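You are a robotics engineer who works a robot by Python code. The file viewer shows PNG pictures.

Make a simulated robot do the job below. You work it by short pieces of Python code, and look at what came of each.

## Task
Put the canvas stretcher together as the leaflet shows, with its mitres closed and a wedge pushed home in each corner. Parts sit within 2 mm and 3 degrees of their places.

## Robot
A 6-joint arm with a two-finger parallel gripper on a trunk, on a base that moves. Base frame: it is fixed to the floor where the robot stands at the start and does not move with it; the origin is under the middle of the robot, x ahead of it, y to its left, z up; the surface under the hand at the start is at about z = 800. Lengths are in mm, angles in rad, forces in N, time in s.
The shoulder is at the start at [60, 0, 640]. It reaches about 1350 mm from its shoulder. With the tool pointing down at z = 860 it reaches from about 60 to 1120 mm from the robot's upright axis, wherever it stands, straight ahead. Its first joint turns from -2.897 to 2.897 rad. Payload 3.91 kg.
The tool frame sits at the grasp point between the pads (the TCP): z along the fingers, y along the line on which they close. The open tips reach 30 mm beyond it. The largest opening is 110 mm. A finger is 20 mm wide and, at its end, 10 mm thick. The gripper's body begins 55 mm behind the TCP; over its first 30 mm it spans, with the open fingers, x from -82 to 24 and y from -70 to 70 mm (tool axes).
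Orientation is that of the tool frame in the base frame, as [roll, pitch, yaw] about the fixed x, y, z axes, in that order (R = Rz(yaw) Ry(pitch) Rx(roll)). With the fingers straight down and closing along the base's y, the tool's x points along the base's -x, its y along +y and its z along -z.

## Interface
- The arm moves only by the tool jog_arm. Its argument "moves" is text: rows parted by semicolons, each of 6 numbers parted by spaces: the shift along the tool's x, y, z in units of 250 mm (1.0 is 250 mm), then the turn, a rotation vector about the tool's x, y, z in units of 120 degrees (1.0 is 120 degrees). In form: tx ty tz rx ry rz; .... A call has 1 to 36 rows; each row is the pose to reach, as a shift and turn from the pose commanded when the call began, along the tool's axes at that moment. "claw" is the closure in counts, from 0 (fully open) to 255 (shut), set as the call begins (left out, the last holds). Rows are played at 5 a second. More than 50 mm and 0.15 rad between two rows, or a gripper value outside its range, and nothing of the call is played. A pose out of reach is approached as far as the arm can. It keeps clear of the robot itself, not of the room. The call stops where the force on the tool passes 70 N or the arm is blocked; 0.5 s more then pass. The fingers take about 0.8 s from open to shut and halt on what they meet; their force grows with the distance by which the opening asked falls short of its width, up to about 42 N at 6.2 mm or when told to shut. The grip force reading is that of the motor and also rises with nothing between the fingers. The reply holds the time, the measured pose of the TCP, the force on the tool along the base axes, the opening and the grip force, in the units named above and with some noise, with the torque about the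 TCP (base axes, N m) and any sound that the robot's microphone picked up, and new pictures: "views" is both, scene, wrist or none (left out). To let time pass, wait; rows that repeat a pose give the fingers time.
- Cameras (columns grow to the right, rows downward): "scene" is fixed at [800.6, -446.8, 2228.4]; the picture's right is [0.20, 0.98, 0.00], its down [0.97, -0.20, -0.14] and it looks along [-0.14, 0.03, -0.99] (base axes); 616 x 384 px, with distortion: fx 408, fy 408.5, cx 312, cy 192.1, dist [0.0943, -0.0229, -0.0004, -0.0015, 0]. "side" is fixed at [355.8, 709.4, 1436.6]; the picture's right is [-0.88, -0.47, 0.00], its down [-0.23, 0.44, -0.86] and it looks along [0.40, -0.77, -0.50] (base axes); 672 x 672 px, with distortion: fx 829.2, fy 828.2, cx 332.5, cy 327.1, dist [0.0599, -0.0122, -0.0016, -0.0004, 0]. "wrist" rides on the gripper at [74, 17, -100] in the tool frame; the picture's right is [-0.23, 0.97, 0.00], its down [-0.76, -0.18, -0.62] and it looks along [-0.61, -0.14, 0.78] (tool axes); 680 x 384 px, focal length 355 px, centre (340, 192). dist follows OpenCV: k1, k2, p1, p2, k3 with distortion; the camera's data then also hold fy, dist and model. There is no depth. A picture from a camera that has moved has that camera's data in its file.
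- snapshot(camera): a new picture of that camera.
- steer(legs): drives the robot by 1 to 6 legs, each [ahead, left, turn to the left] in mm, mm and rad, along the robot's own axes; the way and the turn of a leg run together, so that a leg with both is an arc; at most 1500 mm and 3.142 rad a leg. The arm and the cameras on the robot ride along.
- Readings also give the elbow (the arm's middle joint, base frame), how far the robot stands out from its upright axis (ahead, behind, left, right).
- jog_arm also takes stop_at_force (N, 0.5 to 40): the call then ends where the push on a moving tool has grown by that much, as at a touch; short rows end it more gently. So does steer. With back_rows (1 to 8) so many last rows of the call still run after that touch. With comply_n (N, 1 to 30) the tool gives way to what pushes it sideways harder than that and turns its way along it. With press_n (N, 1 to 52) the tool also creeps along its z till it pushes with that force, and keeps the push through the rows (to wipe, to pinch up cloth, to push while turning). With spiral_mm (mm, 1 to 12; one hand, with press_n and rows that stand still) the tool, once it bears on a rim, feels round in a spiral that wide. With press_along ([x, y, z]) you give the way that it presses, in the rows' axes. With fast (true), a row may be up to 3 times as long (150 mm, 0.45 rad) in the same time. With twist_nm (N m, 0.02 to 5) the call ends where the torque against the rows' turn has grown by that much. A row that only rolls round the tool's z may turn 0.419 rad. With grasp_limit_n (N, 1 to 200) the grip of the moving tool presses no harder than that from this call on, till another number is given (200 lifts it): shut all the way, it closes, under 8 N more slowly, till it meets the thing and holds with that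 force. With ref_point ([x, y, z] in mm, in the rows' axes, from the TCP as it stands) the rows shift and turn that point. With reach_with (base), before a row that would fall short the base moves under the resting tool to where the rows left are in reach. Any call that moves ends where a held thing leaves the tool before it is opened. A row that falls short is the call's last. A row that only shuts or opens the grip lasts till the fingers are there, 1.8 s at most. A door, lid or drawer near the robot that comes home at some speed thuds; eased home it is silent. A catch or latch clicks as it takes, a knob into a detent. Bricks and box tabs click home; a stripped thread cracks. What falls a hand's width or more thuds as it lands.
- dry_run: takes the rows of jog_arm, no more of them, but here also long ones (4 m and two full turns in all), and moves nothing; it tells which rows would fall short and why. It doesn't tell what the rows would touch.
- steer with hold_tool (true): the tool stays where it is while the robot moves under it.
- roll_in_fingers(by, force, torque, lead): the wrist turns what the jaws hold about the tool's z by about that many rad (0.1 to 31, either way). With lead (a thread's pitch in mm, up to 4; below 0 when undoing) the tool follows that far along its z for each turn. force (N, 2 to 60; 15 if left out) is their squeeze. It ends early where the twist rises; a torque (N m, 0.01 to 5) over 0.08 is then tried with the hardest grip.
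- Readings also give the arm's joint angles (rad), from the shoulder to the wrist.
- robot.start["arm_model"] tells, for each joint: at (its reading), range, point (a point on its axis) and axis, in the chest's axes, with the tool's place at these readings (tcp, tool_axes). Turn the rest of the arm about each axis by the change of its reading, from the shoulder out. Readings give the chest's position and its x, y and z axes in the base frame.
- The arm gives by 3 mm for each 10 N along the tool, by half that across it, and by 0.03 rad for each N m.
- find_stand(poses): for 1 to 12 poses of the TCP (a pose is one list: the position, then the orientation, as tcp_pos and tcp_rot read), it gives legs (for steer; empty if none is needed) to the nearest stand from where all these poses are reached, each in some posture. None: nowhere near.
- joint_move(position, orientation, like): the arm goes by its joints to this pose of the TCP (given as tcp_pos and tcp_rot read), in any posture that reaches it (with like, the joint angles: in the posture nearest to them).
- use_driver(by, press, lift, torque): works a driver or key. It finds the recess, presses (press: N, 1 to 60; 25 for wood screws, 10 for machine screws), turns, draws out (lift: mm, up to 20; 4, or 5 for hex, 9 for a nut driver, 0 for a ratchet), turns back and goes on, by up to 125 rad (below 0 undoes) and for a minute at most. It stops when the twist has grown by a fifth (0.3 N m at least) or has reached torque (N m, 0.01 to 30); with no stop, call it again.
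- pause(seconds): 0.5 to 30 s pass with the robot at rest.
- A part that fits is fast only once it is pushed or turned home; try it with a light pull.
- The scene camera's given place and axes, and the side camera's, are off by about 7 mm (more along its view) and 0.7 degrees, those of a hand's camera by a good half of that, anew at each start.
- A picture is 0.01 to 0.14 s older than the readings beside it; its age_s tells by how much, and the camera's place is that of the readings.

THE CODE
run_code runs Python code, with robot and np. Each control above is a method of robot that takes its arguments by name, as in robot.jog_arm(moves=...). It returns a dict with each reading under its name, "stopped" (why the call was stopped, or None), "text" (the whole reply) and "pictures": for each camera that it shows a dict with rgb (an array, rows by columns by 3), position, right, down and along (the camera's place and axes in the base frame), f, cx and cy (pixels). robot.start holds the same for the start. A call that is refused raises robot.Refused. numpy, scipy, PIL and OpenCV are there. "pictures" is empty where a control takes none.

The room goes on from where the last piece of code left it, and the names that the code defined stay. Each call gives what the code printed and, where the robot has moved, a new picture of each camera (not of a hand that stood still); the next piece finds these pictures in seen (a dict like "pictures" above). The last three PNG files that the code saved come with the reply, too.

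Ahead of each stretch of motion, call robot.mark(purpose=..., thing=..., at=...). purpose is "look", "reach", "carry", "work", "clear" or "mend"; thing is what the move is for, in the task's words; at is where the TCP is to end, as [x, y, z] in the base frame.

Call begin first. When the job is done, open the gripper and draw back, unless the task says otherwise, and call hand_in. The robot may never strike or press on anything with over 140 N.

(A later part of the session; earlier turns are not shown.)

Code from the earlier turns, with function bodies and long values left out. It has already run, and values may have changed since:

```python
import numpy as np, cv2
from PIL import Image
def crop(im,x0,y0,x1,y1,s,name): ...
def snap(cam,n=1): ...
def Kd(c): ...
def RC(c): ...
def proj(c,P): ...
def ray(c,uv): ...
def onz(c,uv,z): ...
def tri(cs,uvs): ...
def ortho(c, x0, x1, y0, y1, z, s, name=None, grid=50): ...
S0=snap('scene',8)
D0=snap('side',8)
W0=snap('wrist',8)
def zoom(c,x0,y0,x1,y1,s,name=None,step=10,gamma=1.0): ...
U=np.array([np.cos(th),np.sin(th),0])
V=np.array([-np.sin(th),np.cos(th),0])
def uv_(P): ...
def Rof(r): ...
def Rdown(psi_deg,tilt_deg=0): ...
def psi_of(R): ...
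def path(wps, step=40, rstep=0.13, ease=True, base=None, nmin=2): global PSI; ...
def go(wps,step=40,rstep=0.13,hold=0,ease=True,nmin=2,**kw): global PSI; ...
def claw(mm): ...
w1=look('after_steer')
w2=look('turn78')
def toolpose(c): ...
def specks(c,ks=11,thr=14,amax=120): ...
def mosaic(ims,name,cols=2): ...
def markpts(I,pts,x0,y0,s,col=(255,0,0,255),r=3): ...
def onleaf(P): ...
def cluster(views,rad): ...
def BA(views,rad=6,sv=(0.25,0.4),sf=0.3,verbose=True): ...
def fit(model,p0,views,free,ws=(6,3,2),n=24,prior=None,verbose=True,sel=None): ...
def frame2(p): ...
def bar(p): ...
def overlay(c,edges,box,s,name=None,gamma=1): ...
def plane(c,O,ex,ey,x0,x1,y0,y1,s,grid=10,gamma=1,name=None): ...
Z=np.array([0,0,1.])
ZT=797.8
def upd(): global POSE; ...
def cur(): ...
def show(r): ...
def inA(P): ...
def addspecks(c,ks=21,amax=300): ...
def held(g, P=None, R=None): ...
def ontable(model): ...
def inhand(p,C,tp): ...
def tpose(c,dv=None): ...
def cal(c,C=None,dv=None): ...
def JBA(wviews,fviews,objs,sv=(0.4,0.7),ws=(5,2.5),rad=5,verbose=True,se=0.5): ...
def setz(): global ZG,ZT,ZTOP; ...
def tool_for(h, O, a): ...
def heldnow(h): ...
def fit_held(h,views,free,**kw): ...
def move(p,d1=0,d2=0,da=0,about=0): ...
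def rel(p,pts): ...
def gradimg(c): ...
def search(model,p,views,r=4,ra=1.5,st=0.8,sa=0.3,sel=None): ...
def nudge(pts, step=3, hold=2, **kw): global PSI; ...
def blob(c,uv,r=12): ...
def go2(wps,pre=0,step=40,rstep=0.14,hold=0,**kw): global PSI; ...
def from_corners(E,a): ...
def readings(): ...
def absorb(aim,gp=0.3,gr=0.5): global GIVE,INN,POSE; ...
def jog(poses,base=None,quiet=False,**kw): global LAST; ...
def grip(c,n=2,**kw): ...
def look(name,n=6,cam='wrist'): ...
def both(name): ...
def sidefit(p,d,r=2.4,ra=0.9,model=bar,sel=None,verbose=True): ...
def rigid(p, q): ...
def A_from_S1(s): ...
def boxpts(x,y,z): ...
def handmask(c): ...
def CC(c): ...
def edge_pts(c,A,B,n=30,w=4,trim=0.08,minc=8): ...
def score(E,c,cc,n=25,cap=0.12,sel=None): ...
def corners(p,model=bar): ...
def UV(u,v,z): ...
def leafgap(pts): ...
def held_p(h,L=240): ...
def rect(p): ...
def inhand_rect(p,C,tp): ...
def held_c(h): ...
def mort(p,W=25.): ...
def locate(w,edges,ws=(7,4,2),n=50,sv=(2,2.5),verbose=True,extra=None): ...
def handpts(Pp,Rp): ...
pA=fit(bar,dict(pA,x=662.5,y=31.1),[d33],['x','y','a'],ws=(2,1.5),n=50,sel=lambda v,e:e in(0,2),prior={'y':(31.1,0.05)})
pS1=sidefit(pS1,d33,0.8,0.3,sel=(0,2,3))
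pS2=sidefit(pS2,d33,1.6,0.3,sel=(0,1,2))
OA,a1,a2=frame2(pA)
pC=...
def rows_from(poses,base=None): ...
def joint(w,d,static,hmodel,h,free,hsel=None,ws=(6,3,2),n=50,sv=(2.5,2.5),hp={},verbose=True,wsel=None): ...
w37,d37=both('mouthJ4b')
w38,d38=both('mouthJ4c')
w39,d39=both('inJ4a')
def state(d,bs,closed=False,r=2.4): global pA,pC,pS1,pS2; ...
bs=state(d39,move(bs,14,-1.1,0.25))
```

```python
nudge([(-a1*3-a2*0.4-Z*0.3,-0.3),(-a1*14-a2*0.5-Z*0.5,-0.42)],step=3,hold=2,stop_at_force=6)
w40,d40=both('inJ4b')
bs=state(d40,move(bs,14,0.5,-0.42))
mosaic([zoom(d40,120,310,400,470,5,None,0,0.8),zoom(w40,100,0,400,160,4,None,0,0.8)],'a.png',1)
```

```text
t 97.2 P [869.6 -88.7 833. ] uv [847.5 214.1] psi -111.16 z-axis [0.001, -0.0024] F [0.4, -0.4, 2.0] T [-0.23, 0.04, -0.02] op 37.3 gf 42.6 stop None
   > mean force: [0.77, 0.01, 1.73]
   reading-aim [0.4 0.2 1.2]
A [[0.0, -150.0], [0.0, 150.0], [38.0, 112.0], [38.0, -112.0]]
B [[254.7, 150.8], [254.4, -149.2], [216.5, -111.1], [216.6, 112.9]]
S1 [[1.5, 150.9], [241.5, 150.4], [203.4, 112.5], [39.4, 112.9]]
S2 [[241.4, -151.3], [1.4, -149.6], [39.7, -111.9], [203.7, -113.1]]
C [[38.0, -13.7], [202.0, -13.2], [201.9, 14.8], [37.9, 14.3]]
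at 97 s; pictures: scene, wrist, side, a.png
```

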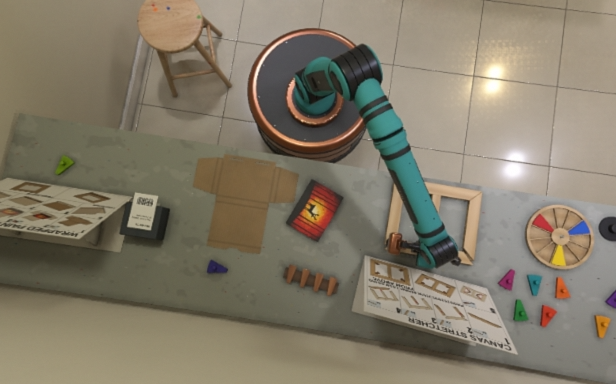

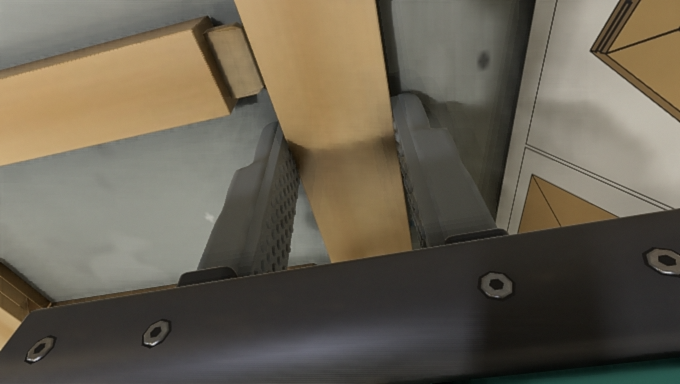

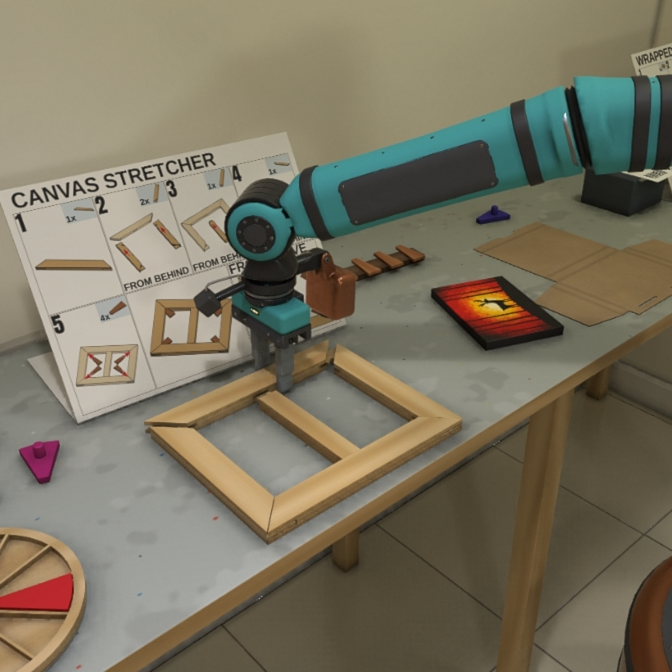

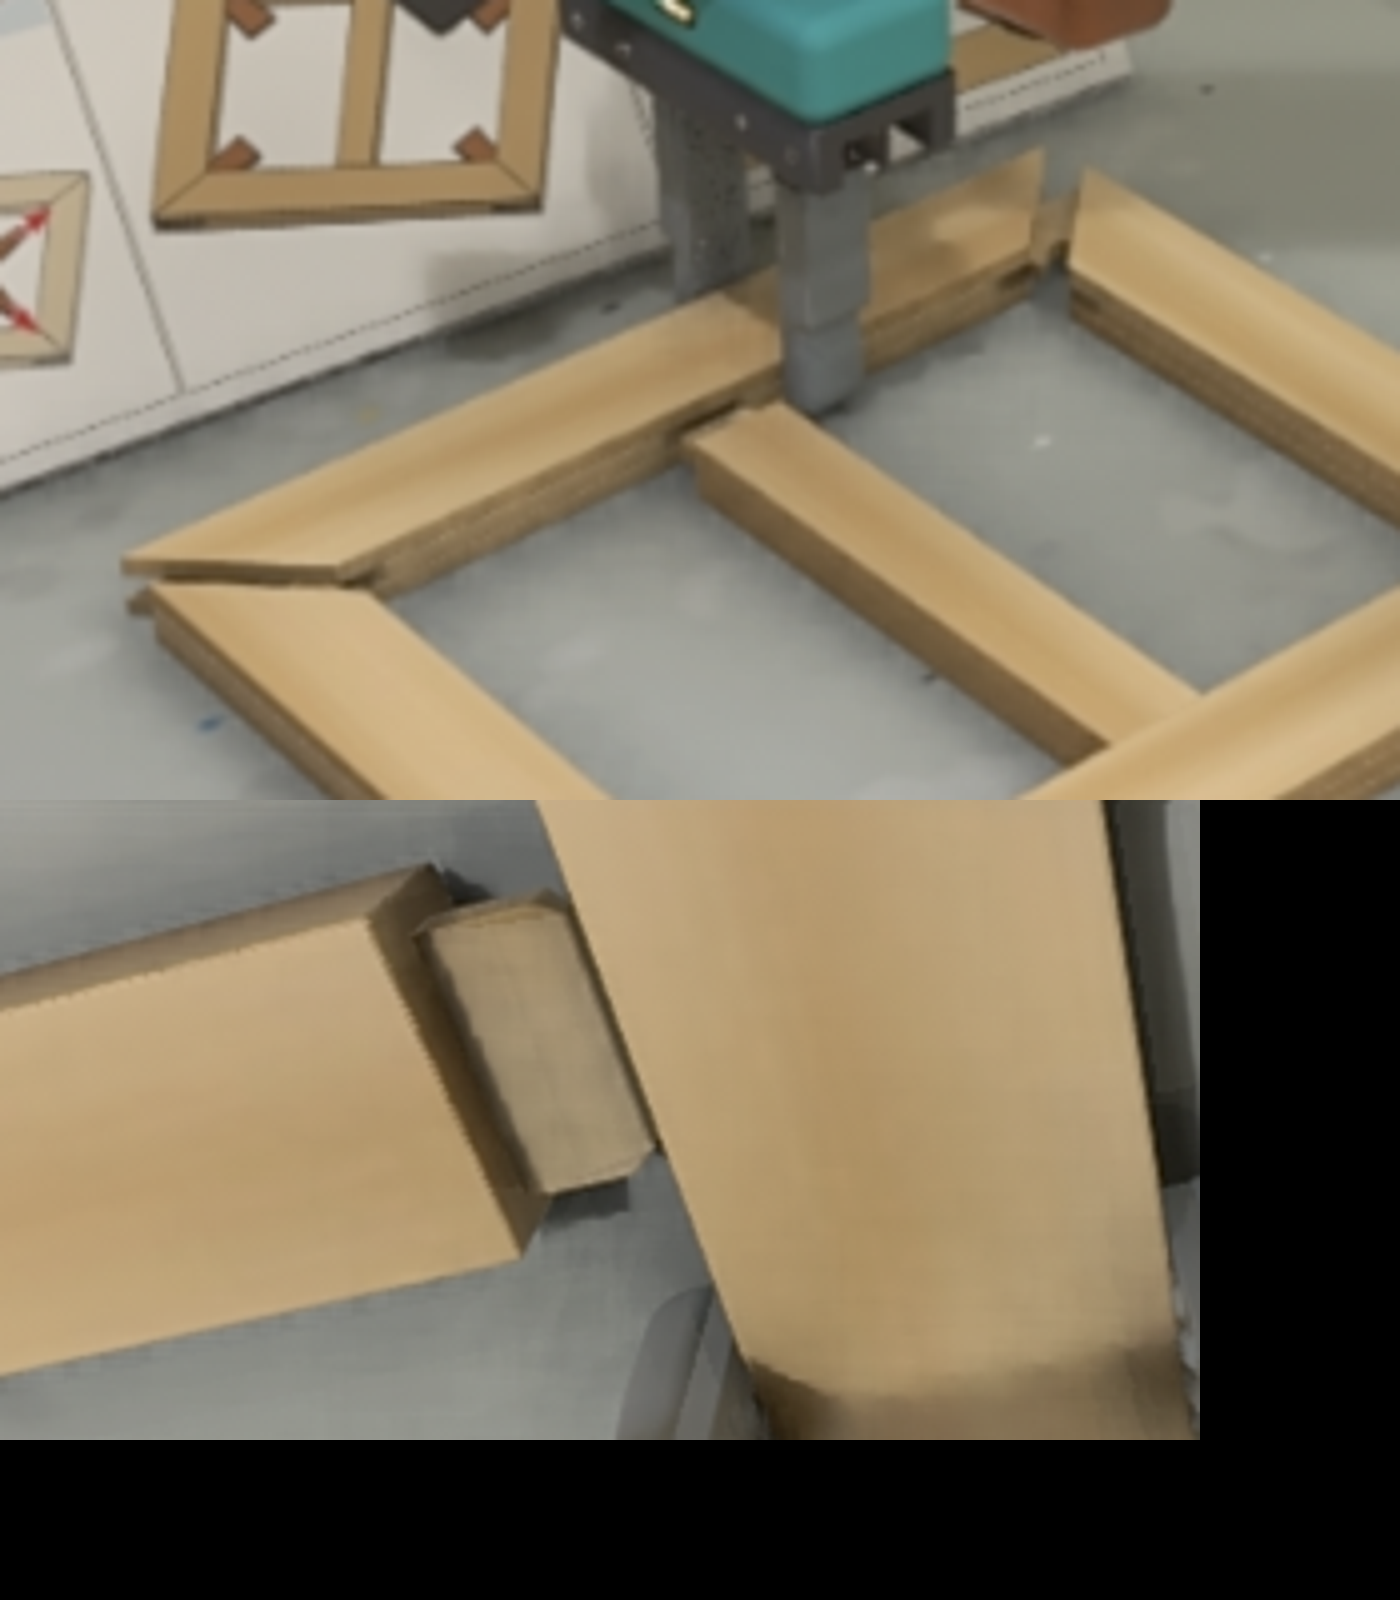

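```python
nudge([(-a1*11.3-a2*0.3+Z*0.1,0.0)],step=2.5,hold=2,stop_at_force=6)
w41,d41=both('inJ4c')
bs=state(d41,move(bs,11.3,0.3,0))
mosaic([zoom(d41,120,310,400,470,5,None,0,0.8),zoom(w41,100,0,400,160,4,None,0,0.8)],'a.png',1)
```

```text
t 98.8 P [859.2 -84.9 833.4] uv [836.4 214.1] psi -111.19 z-axis [0.0009, -0.0026] F [1.0, 0.1, 0.9] T [0.05, -0.03, 0.0] op 37.3 gf 41.9 stop None
   > mean force: [0.57, -0.61, 0.98]
   reading-aim [ 0.5 -0.3  0.9]
A [[-0.1, -150.0], [-0.0, 150.0], [38.0, 112.0], [37.9, -112.0]]
B [[243.6, 148.3], [243.5, -151.7], [205.5, -113.7], [205.6, 110.3]]
S1 [[1.5, 150.9], [241.5, 150.4], [203.4, 112.5], [39.4, 112.9]]
S2 [[241.5, -151.4], [1.5, -149.6], [39.7, -111.9], [203.7, -113.1]]
C [[38.2, -13.7], [202.2, -14.4], [202.3, 13.6], [38.3, 14.3]]
at 99 s; pictures: scene, wrist, side, a.png
```

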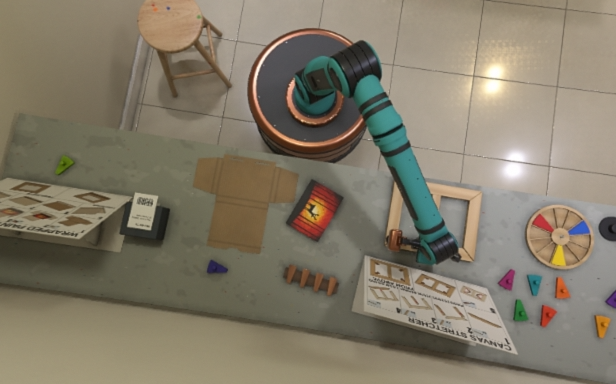

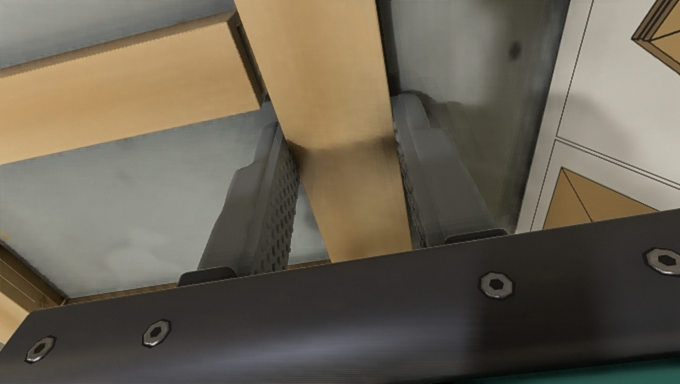

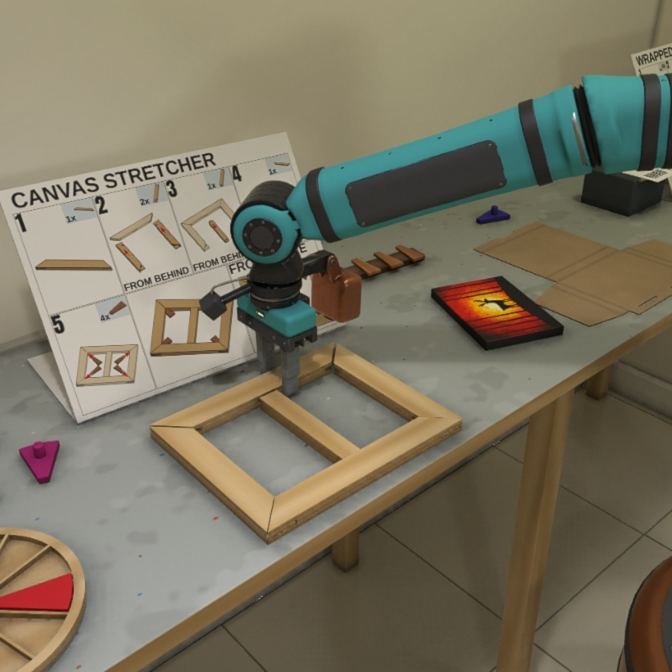

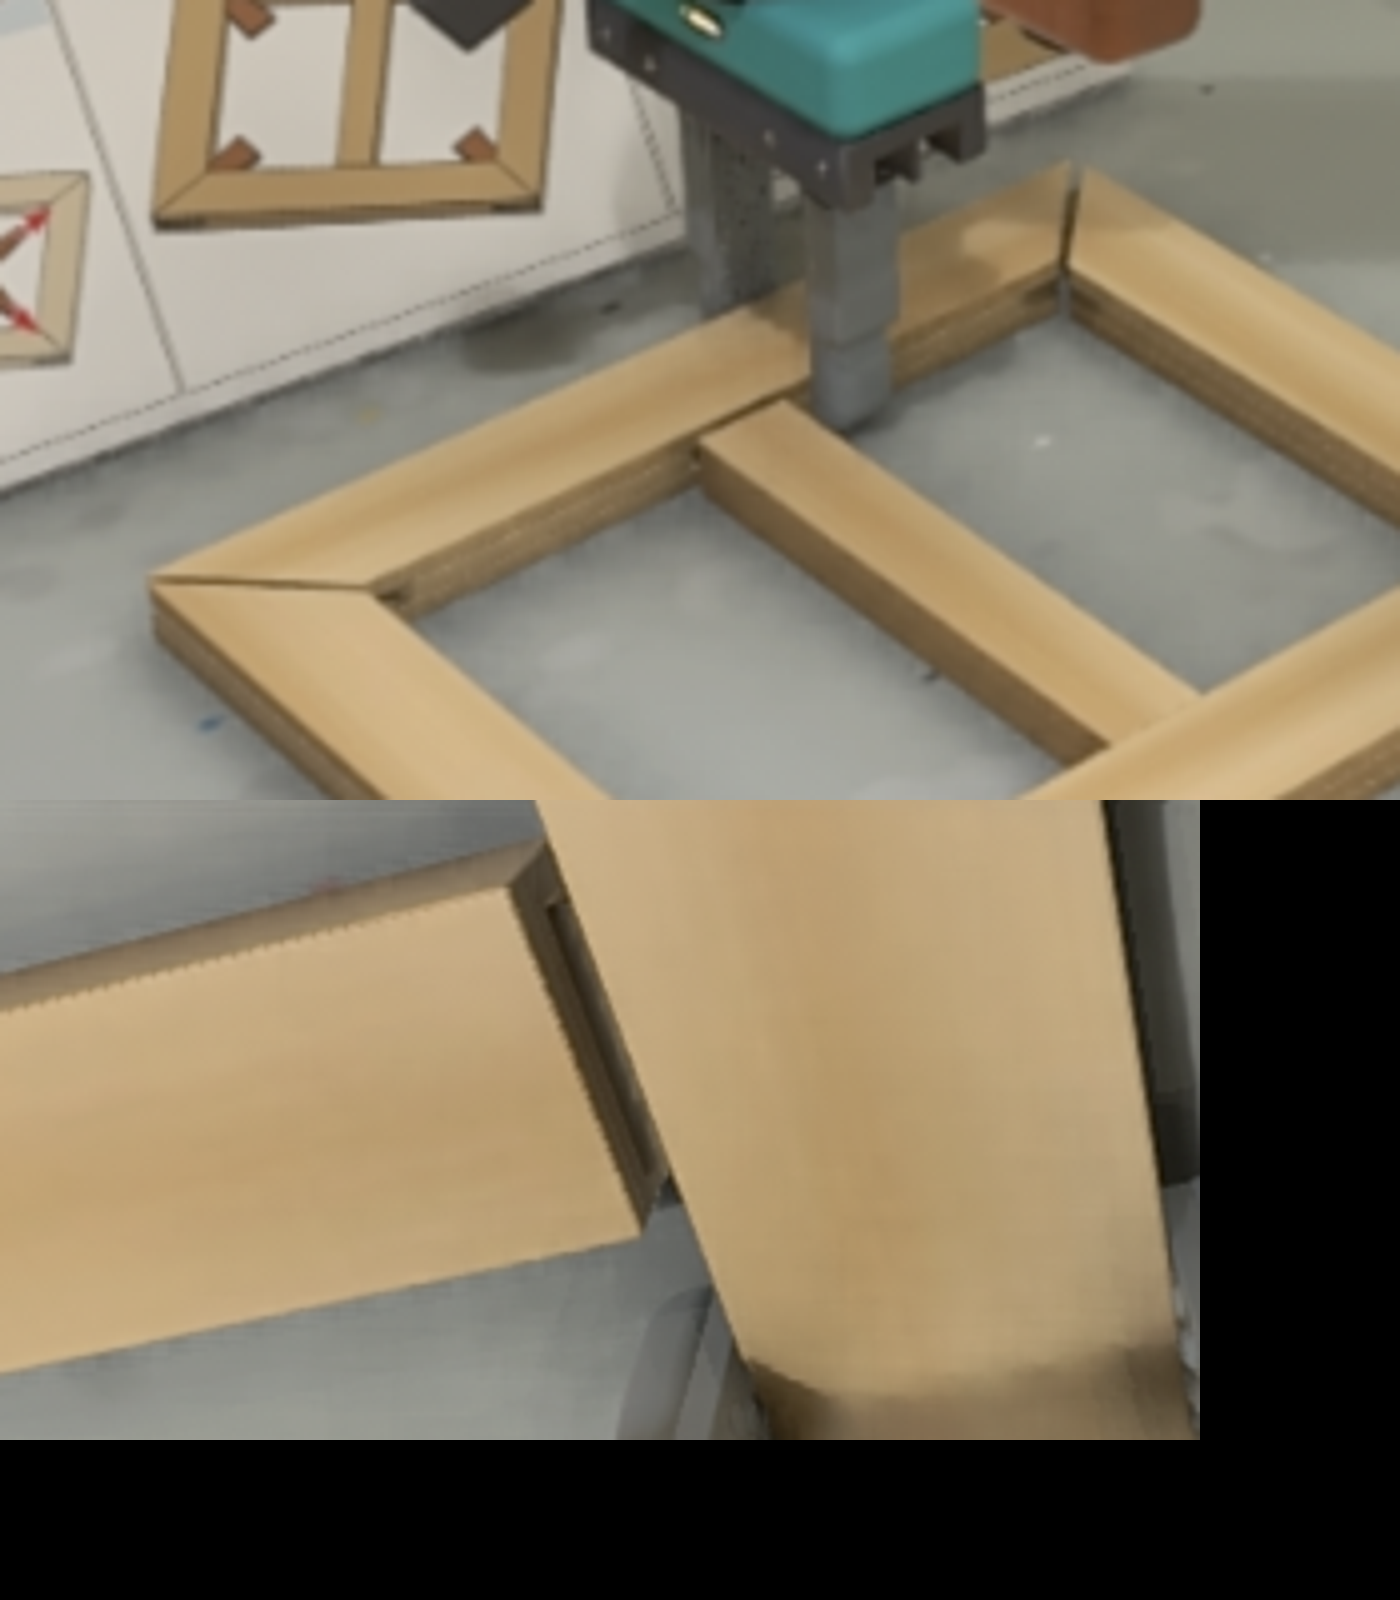

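```python
nudge([(-a1*3.7+a2*0.5,0.0)],step=1.5,hold=2,stop_at_force=8)
w42,d42=both('homeJ4')
bs=state(d42,move(bs,3.6,-1.5,0),closed=True,r=1.6)
mosaic([zoom(d42,130,320,480,560,5,None,0,0.8),zoom(w42,100,0,400,160,3,None,0,0.8)],'a.png',1) if False else zoom(d42,130,320,480,560,5,'a.png',0,0.8)
zoom(w42,0,0,400,340,3,'b.png',0,0.8)
```

```text
t 100.0 P [856.  -83.3 833.4] uv [832.9 214.5] psi -111.20 z-axis [0.0007, -0.0029] F [-0.1, -0.2, 1.8] T [-0.03, -0.03, -0.08] op 37.3 gf 42.1 stop None
   > mean force: [0.5, 0.2, 1.23]
   reading-aim [ 0.4 -0.7  0.2]
A [[-0.1, -150.0], [-0.0, 150.0], [38.0, 112.0], [37.9, -112.0]]
B [[239.9, 149.8], [240.3, -150.2], [202.3, -112.3], [202.0, 111.7]]
S1 [[1.4, 150.9], [241.4, 150.7], [203.3, 112.7], [39.3, 112.8]]
S2 [[241.3, -151.3], [1.3, -149.6], [39.6, -111.9], [203.6, -113.1]]
C [[38.1, -13.7], [202.1, -14.1], [202.2, 13.9], [38.2, 14.3]]
at 100 s; pictures: scene, wrist, side, a.png, b.png
```

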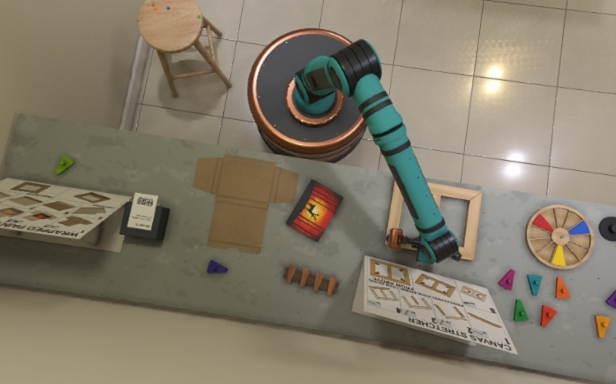

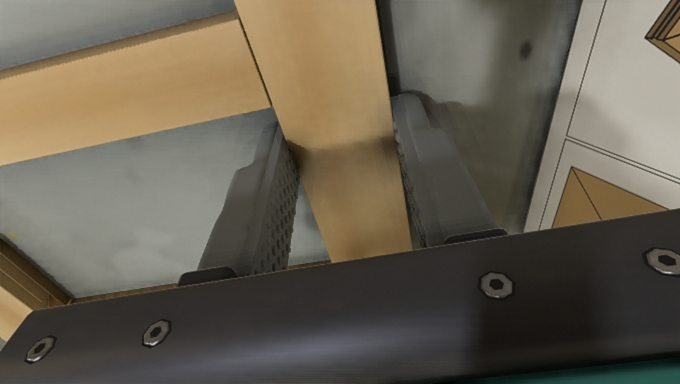

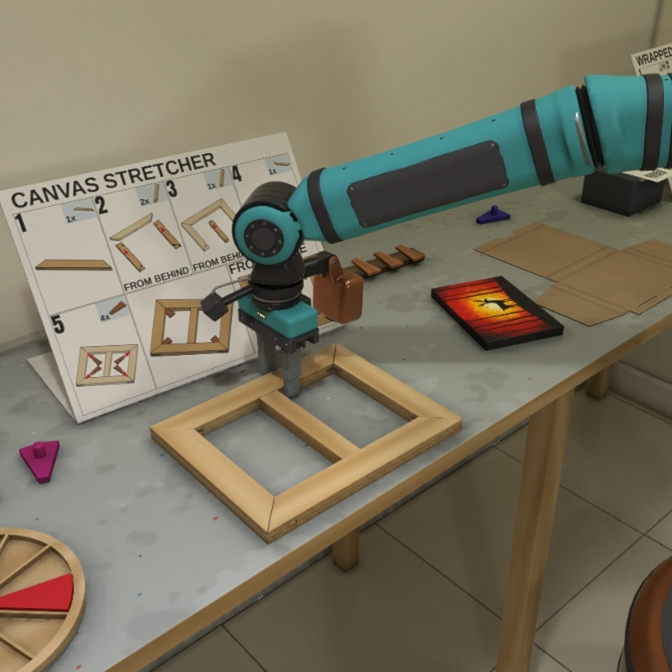

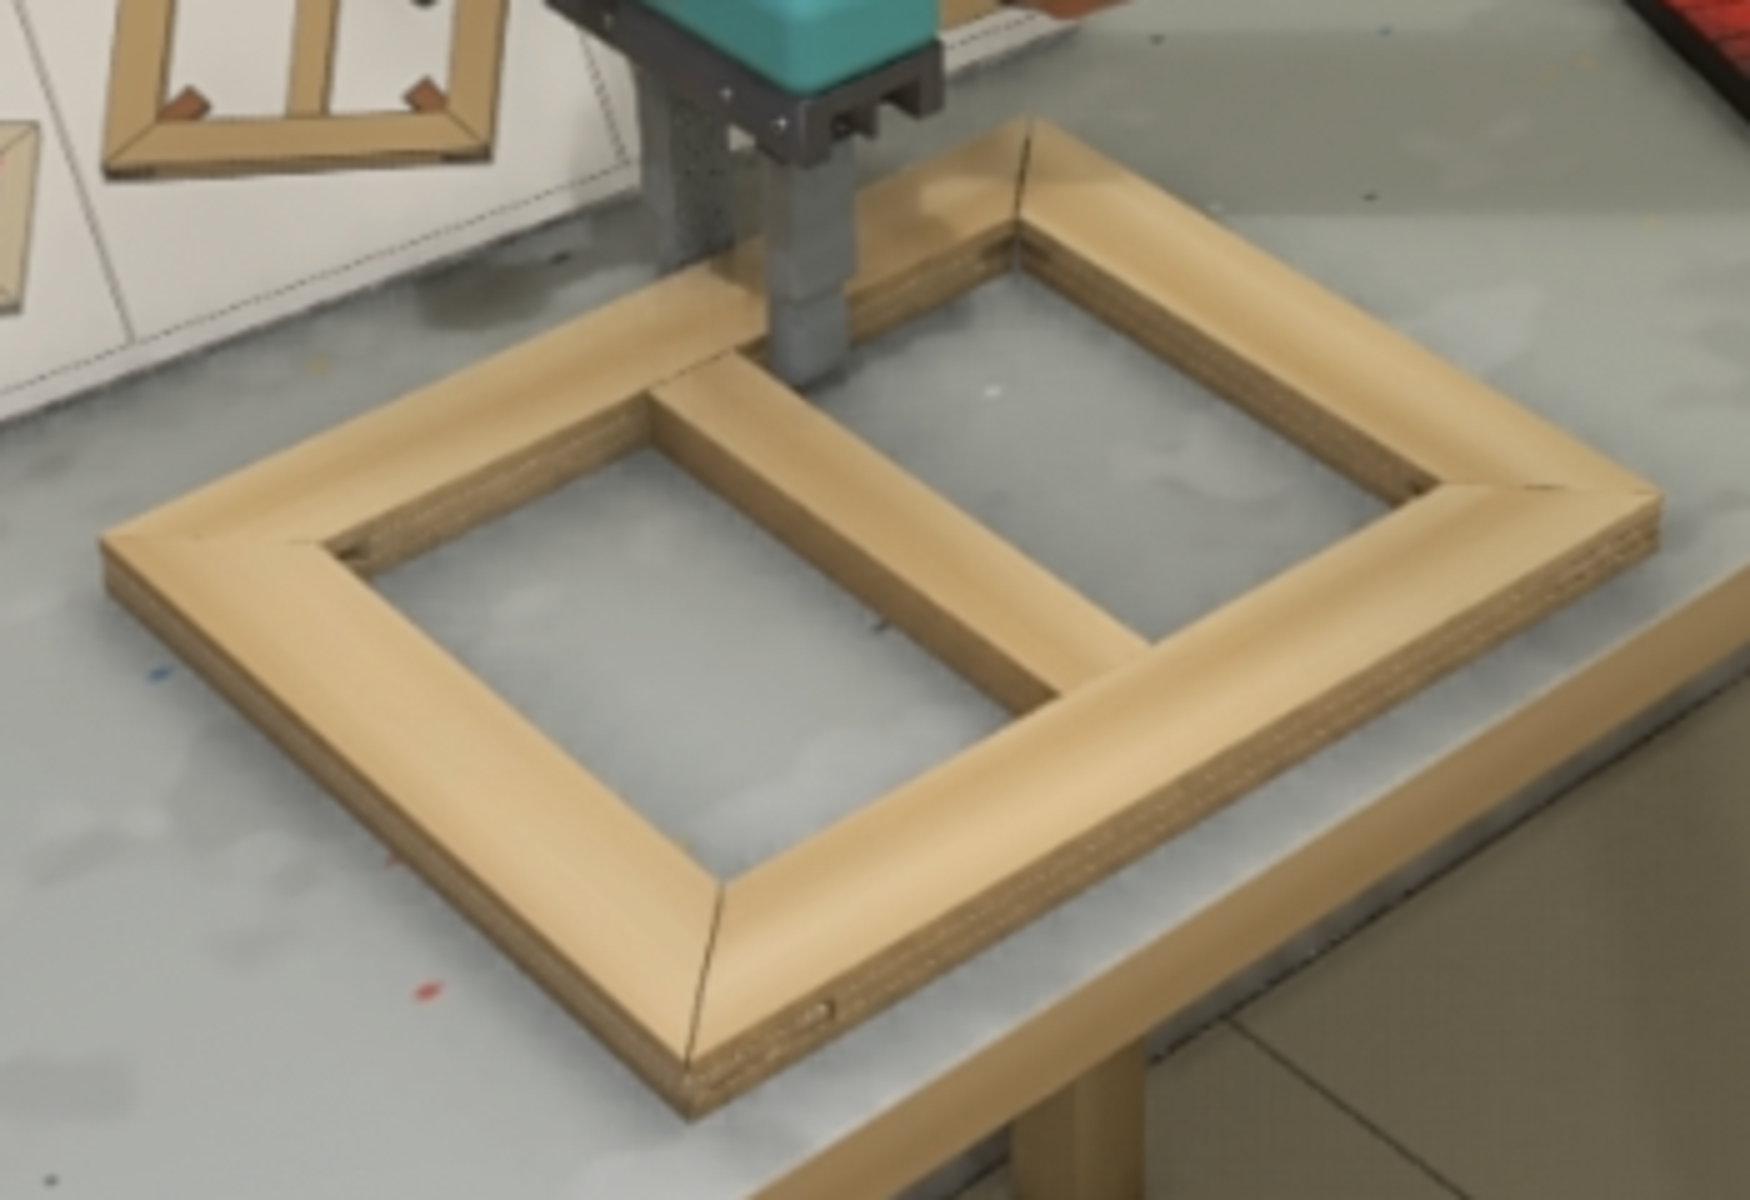

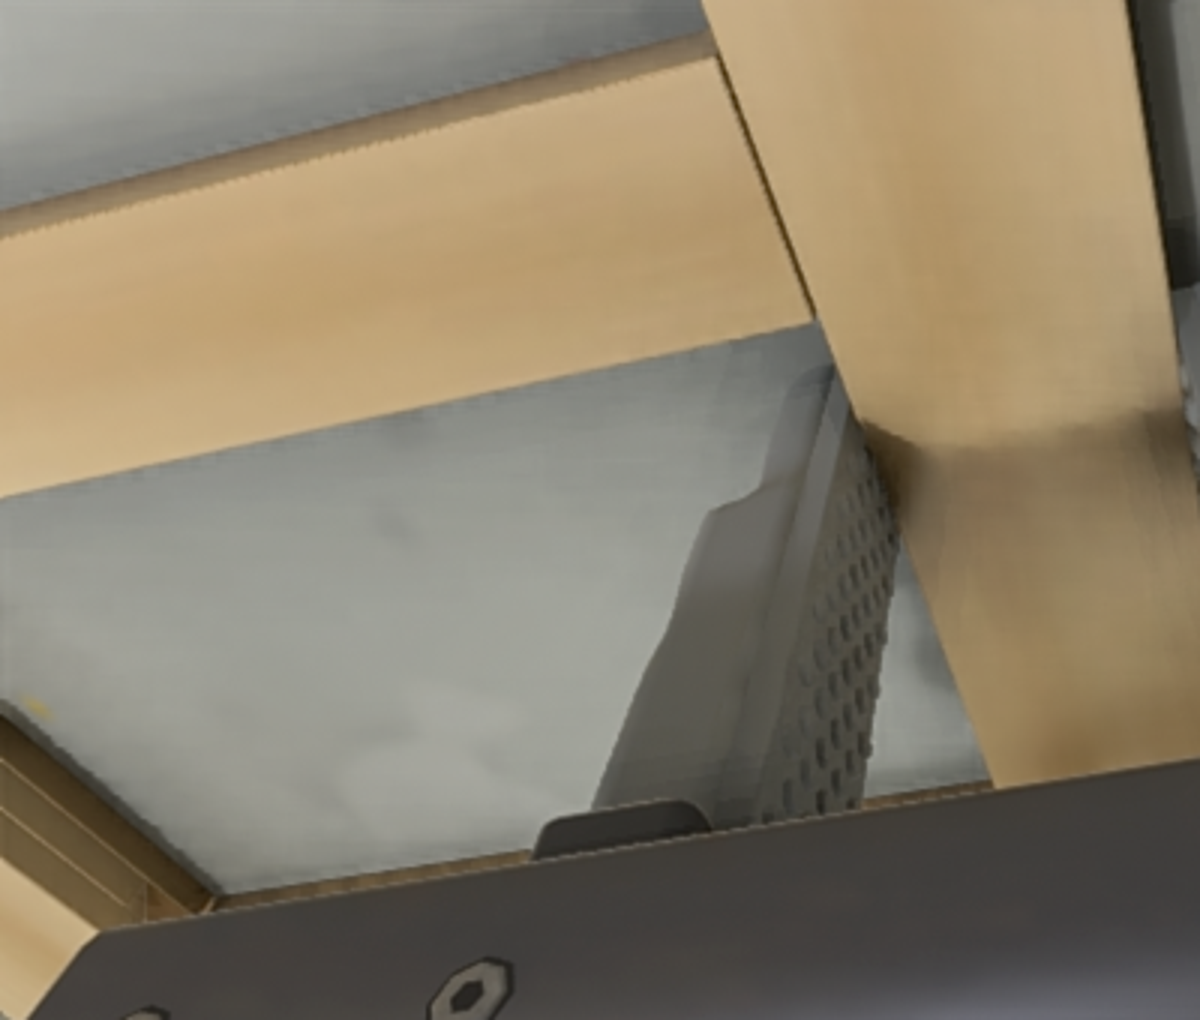

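```python
nudge([(-a1*1.1+a2*0.6,-0.03)],step=1.5,hold=2,stop_at_force=8)
w43,d43=both('homeJ4b')
bs=state(d43,move(bs,0.8,-0.5,0),closed=True,r=0.8)
zoom(d43,130,320,480,560,4,'a.png',0,0.8)
# wedges, from the first pictures
Z9=ZT+12
mosaic([plane(c,Z*Z9,V,U,-220,-20,960,1070,4.5,10,0.8) for c in (W0,w2,D0,S0)],'b.png',2)
```

```text
t 100.8 P [855.3 -82.5 833.2] uv [831.9 215. ] psi -111.19 z-axis [0.0012, -0.0021] F [1.0, -0.6, 3.8] T [-0.01, 0.04, 0.1] op 37.3 gf 42.3 stop None
   > mean force: [1.53, -0.33, 3.76]
   reading-aim [ 0.3 -0.6 -0.9]
A [[-0.9, -150.2], [-0.1, 149.8], [37.8, 111.7], [37.2, -112.3]]
B [[238.8, 150.4], [239.4, -149.6], [201.3, -111.7], [200.9, 112.3]]
S1 [[1.2, 150.8], [241.2, 151.2], [203.2, 113.1], [39.2, 112.8]]
S2 [[238.2, -151.4], [-1.8, -149.6], [36.5, -111.9], [200.5, -113.1]]
C [[38.2, -13.9], [202.2, -14.0], [202.2, 14.0], [38.2, 14.1]]
at 101 s; pictures: scene, wrist, side, a.png, b.png
```

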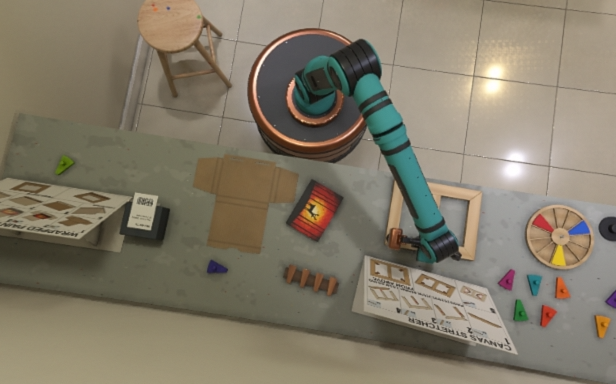

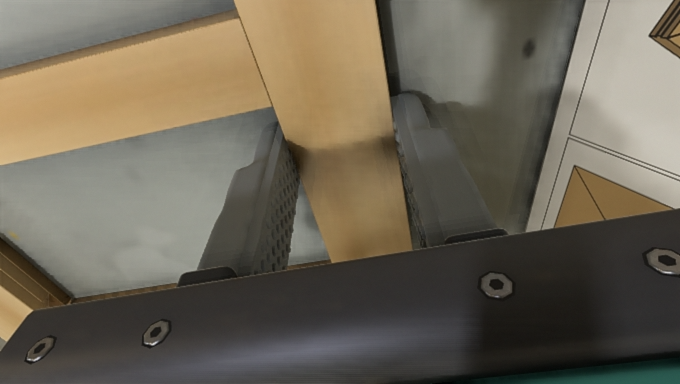

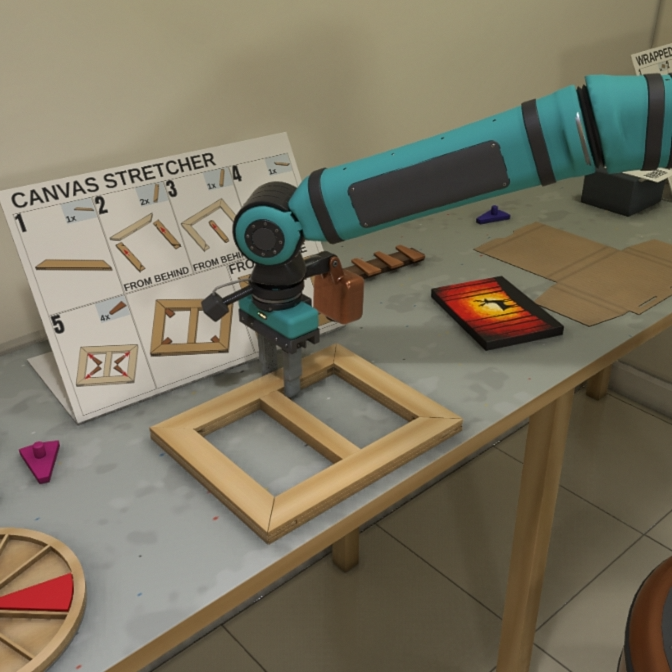

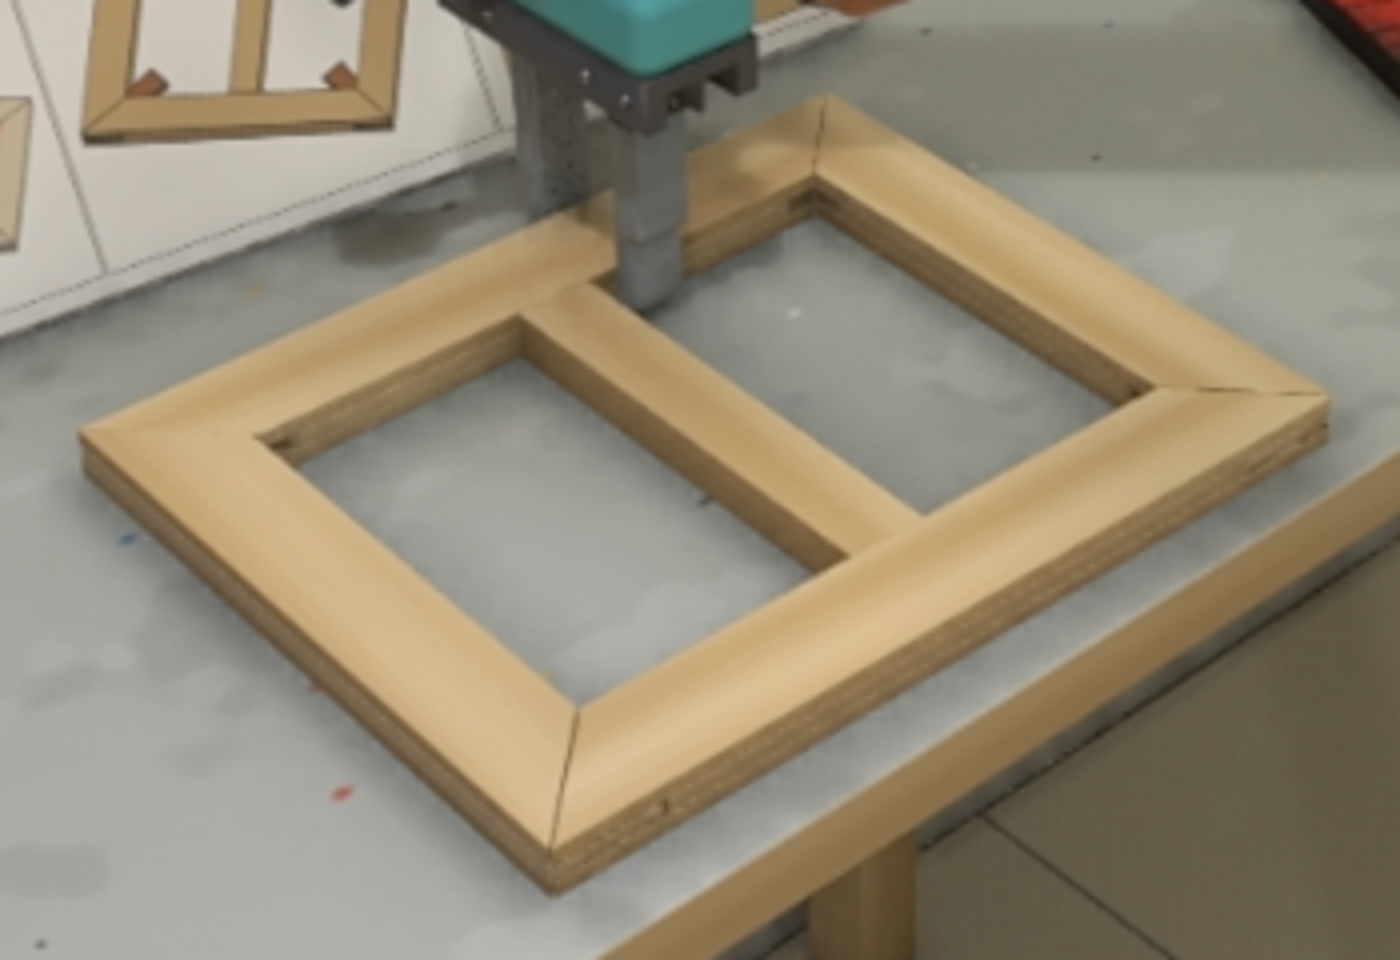

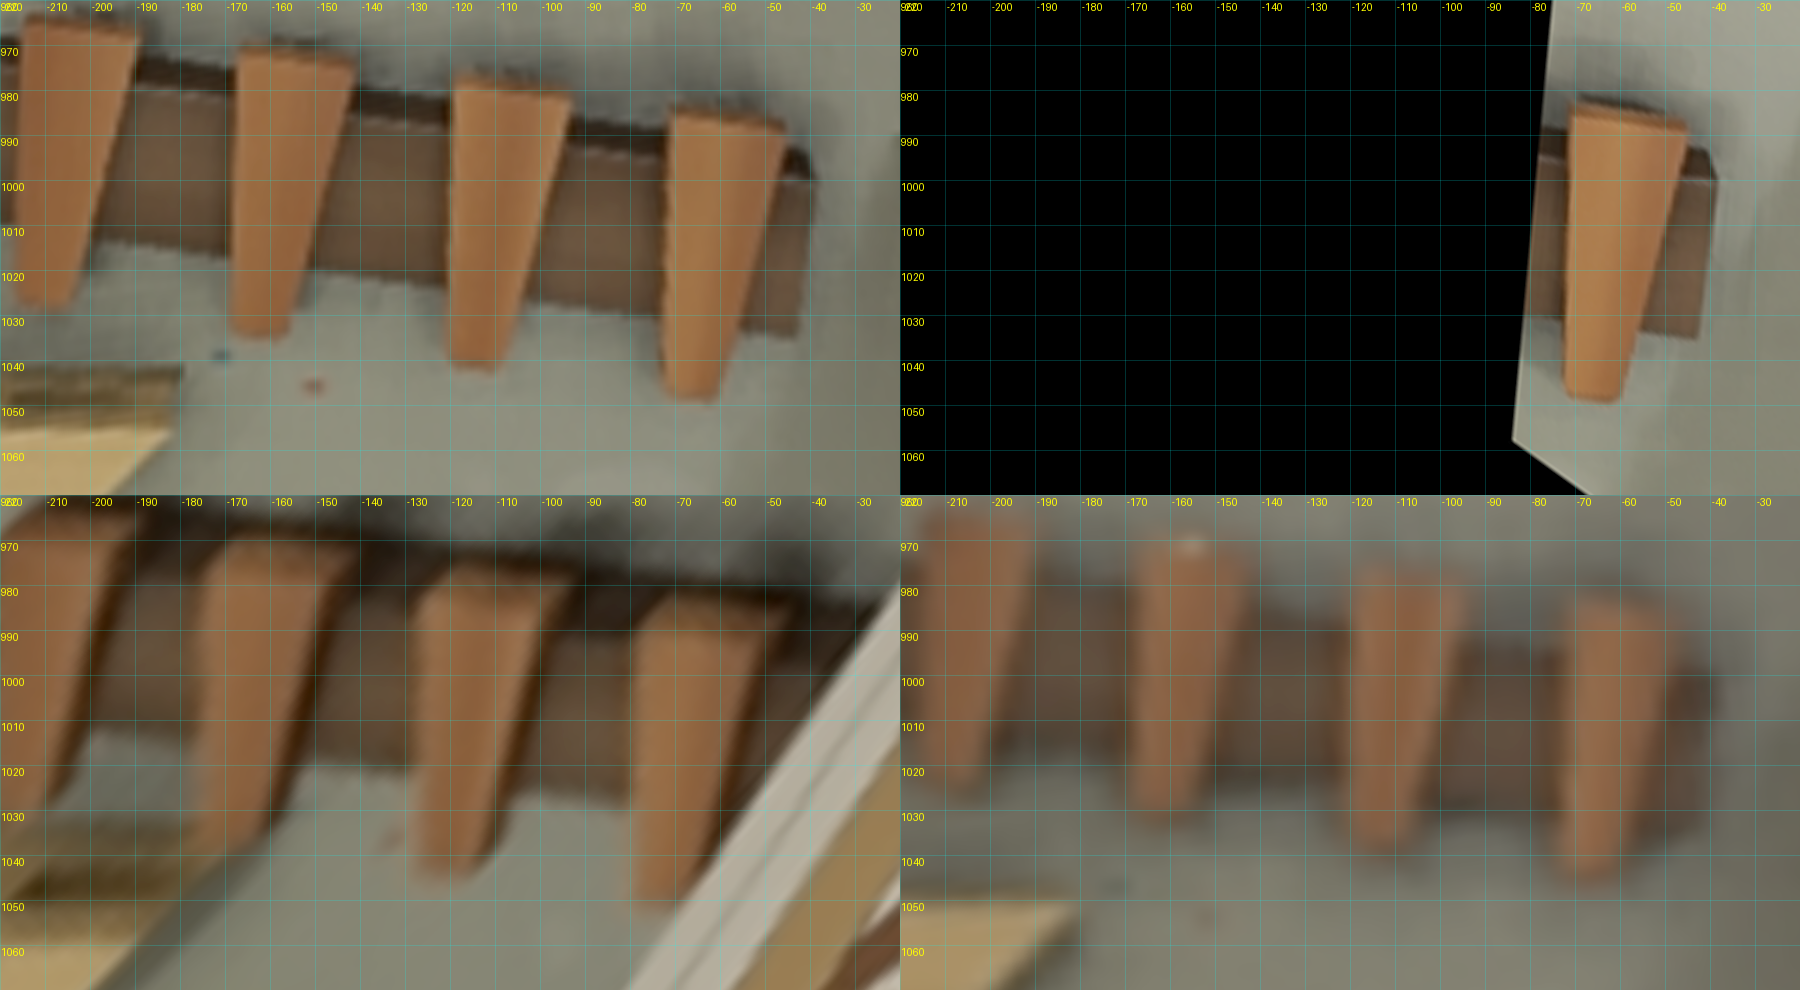

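```python
def wedge(p):
    # origin: middle of the back top edge; e1 toward the tip
    O,e1,e2=frame2(p); c=[O-e2*p['W']/2,O+e1*p['L']-e2*p['T']/2,O+e1*p['L']+e2*p['T']/2,O+e2*p['W']/2]
    return [(c[i],c[(i+1)%4]) for i in range(4)]
WP=[]
for u,v in [(984,-59),(977.5,-106),(971,-153.5),(964.5,-201)]:
    O=UV(u-2,v,0); p=dict(x=O[0],y=O[1],z=ZT+17.5,a=-27.5,L=62,W=26,T=12)
    p=search(wedge,p,[W0],3.2,1.5,0.8,0.5)
    p=fit(wedge,p,[W0,w1,w2,D0],['x','y','a','z','L','W','T'],ws=(2,1.5),n=24,sel=lambda vi,e:not(vi==3 and e==1)); WP.append(p)
# leaflet, view from above
src=np.float32([[952,632],[1252,540],[1336,803],[1046,908]])/4+[0,120]-0.375
Hm=cv2.getPerspectiveTransform(np.float32([[0,0],[300,0],[300,240],[0,240]])*3+30,np.float32(src))
L1=Image.fromarray(cv2.warpPerspective(D0['rgb'],Hm,(960,780),flags=cv2.INTER_CUBIC|cv2.WARP_INVERSE_MAP))
mosaic([L1,overlay(W0,sum([wedge(p) for p in WP],[]),(220,115,385,205),5.5)],'a.png',2)
```

```text
{'x': 904.94, 'y': -391.78, 'z': 815.95, 'a': -27.78, 'L': 61.55, 'W': 26.57, 'T': 11.94}
   [(0, 0, 24, 0.11), (0, 1, 24, -0.0), (0, 2, 24, -0.11), (0, 3, 24, 0.03), (1, 0, 24, 0.04), (1, 1, 24, 0.01), (1, 2, 24, -0.05), (1, 3, 24, 0.04), (2, 0, 24, -0.08), (2, 1, 24, 0.02), (2, 2, 24, 0.07), (2, 3, 24, -0.04), (3, 0, 23, 0.08), (3, 2, 21, -0.02), (3, 3, 19, 0.07)]
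{'x': 882.3, 'y': -434.08, 'z': 815.86, 'a': -28.03, 'L': 61.7, 'W': 26.67, 'T': 12.04}
   [(0, 0, 24, -0.01), (0, 1, 24, -0.04), (0, 2, 24, -0.01), (0, 3, 24, 0.01), (1, 0, 24, -0.0), (1, 1, 24, 0.04), (1, 2, 24, -0.01), (1, 3, 24, -0.02), (3, 0, 23, 0.03), (3, 2, 20, 0.01)]
{'x': 859.58, 'y': -476.34, 'z': 816.12, 'a': -28.1, 'L': 61.59, 'W': 26.37, 'T': 12.03}
   [(0, 0, 24, -0.04), (0, 1, 24, -0.06), (0, 2, 24, -0.02), (0, 3, 24, 0.01), (1, 0, 24, -0.0), (1, 1, 24, 0.05), (1, 2, 24, -0.03), (1, 3, 24, -0.03), (3, 0, 23, 0.11), (3, 2, 21, 0.1), (3, 3, 7, 0.11)]
{'x': 837.05, 'y': -518.6, 'z': 816.0, 'a': -28.12, 'L': 61.26, 'W': 26.38, 'T': 12.17}
   [(0, 0, 24, 0.0), (0, 1, 24, 0.02), (0, 2, 24, 0.0), (0, 3, 19, 0.04), (1, 0, 24, -0.09), (1, 1, 24, 0.03), (1, 2, 24, -0.01), (1, 3, 22, -0.06), (3, 0, 17, 0.97), (3, 2, 24, 0.06), (3, 3, 6, 0.18)]
at 101 s; pictures: a.png
```

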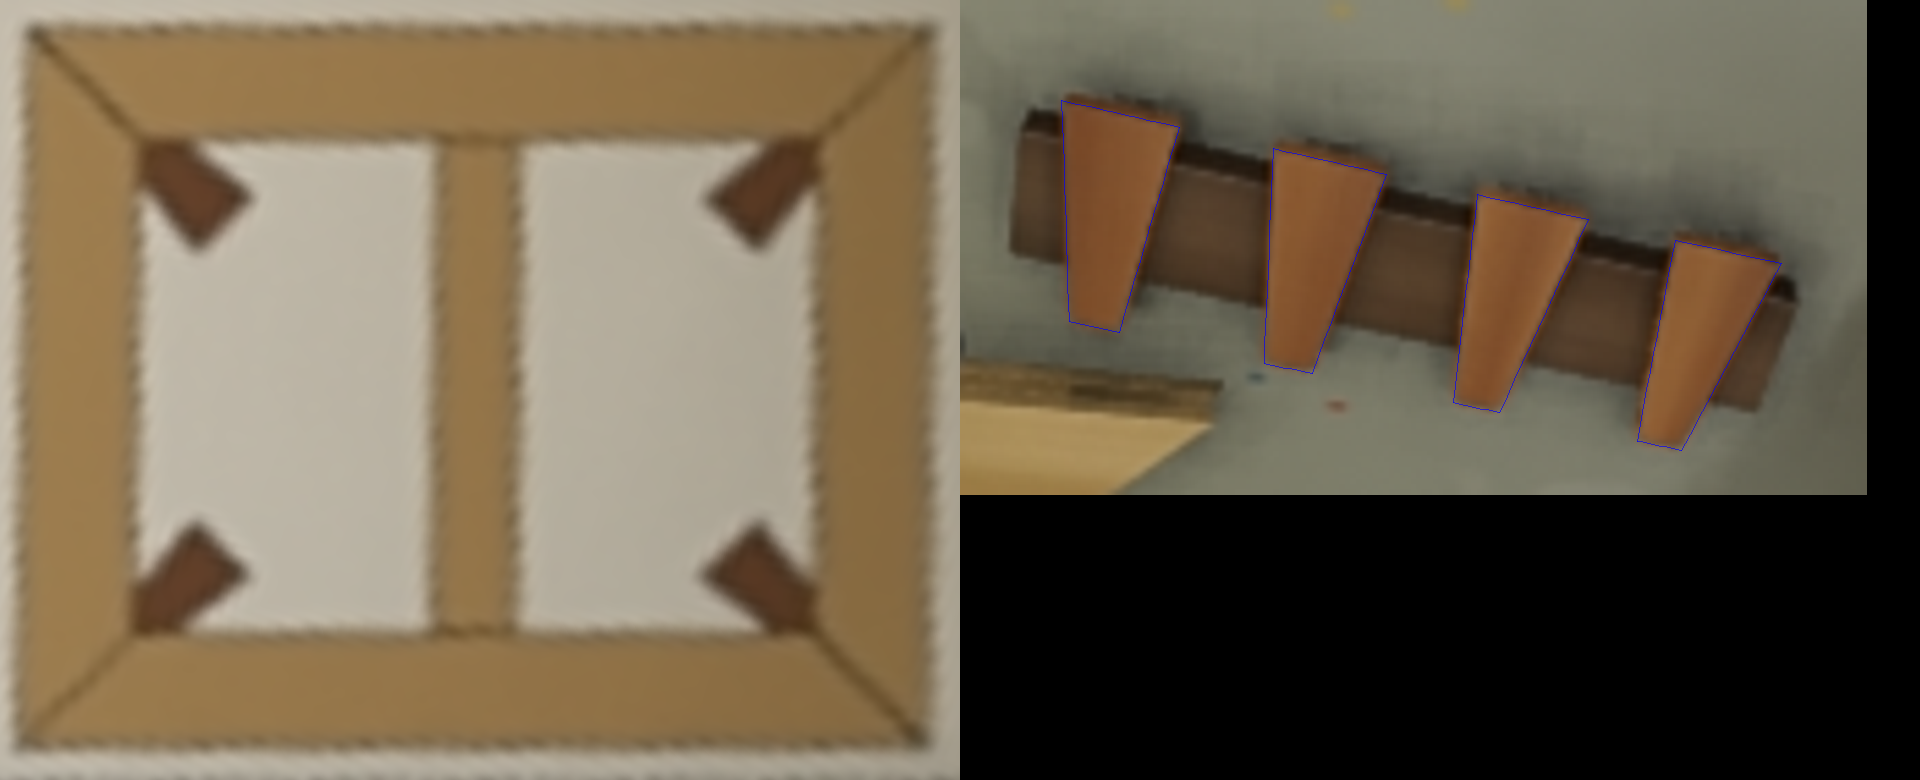

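```python
for p in WP: p.update(L=61.8,W=26.2,T=12.0,z=ZT+16.8)
def handpts(Pp,Rp,op=58):
    B=np.r_[boxpts((-135,-72),(-38,38),(-165,-45)),boxpts((-26,0,26),(-62,62),(-115,-50)),boxpts((-10,10),(-op/2-10,op/2+10),(30,)),np.array([[62*np.cos(t),62*np.sin(t),z] for t in np.linspace(0,6.28,16) for z in(-250,-205,-160)]),boxpts((62,100),(0,38),(-125,-85))]
    return Pp+B@Rp.T
p=WP[0]; O,e1,e2=frame2(p); G=O-e1*2; G[2]=ZT+40; psiG=p['a']
P,R=cur(); ps0=PSI=psi_of(R)
wps=[(P+Z*32,ps0),(UV(810,60,ZT+105),-100),(UV(880,-75,ZT+105),-55),(G+Z*35-V*4,psiG)]
ps,_=path(wps,44,0.14); print([int(leafgap(handpts(*q))) for q in ps],int(leafgap(handpts(G,Rdown(psiG),36))))
robot.mark(purpose='reach',thing='first wedge',at=G.tolist())
go2(wps,pre=1,step=44,claw=claw(52))
w44,d44=both('aboveW1')
ww=fit(wedge,search(wedge,p,[w44],3.2,0.9),[w44],['x','y','a','z'],ws=(2,1.5),n=50)
overlay(w44,wedge(ww),(100,40,580,290),3.5,'a.png',0.7)
```

```text
[62, 82, 93, 100, 98, 80, 64, 52, 55, 57, 63, 55, 42, 27, 22] 19
t 106.0 P [ 901.6 -394.6  874.7] uv [982.2 -62.4] psi -27.78 z-axis [-0.0016, -0.0] F [0.1, -0.3, -0.2] T [-0.02, 0.0, -0.01] op 52.5 gf 0.1 stop None
   reading-aim [-0.4 -0.   1. ]
{'x': 902.04, 'y': -390.35, 'z': 818.07, 'a': -28.05, 'L': 61.8, 'W': 26.2, 'T': 12.0}
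   [(0, 0, 50, -0.09), (0, 1, 50, 0.06), (0, 2, 50, -0.09), (0, 3, 50, 0.07)]
at 106 s; pictures: scene, wrist, side, a.png
```

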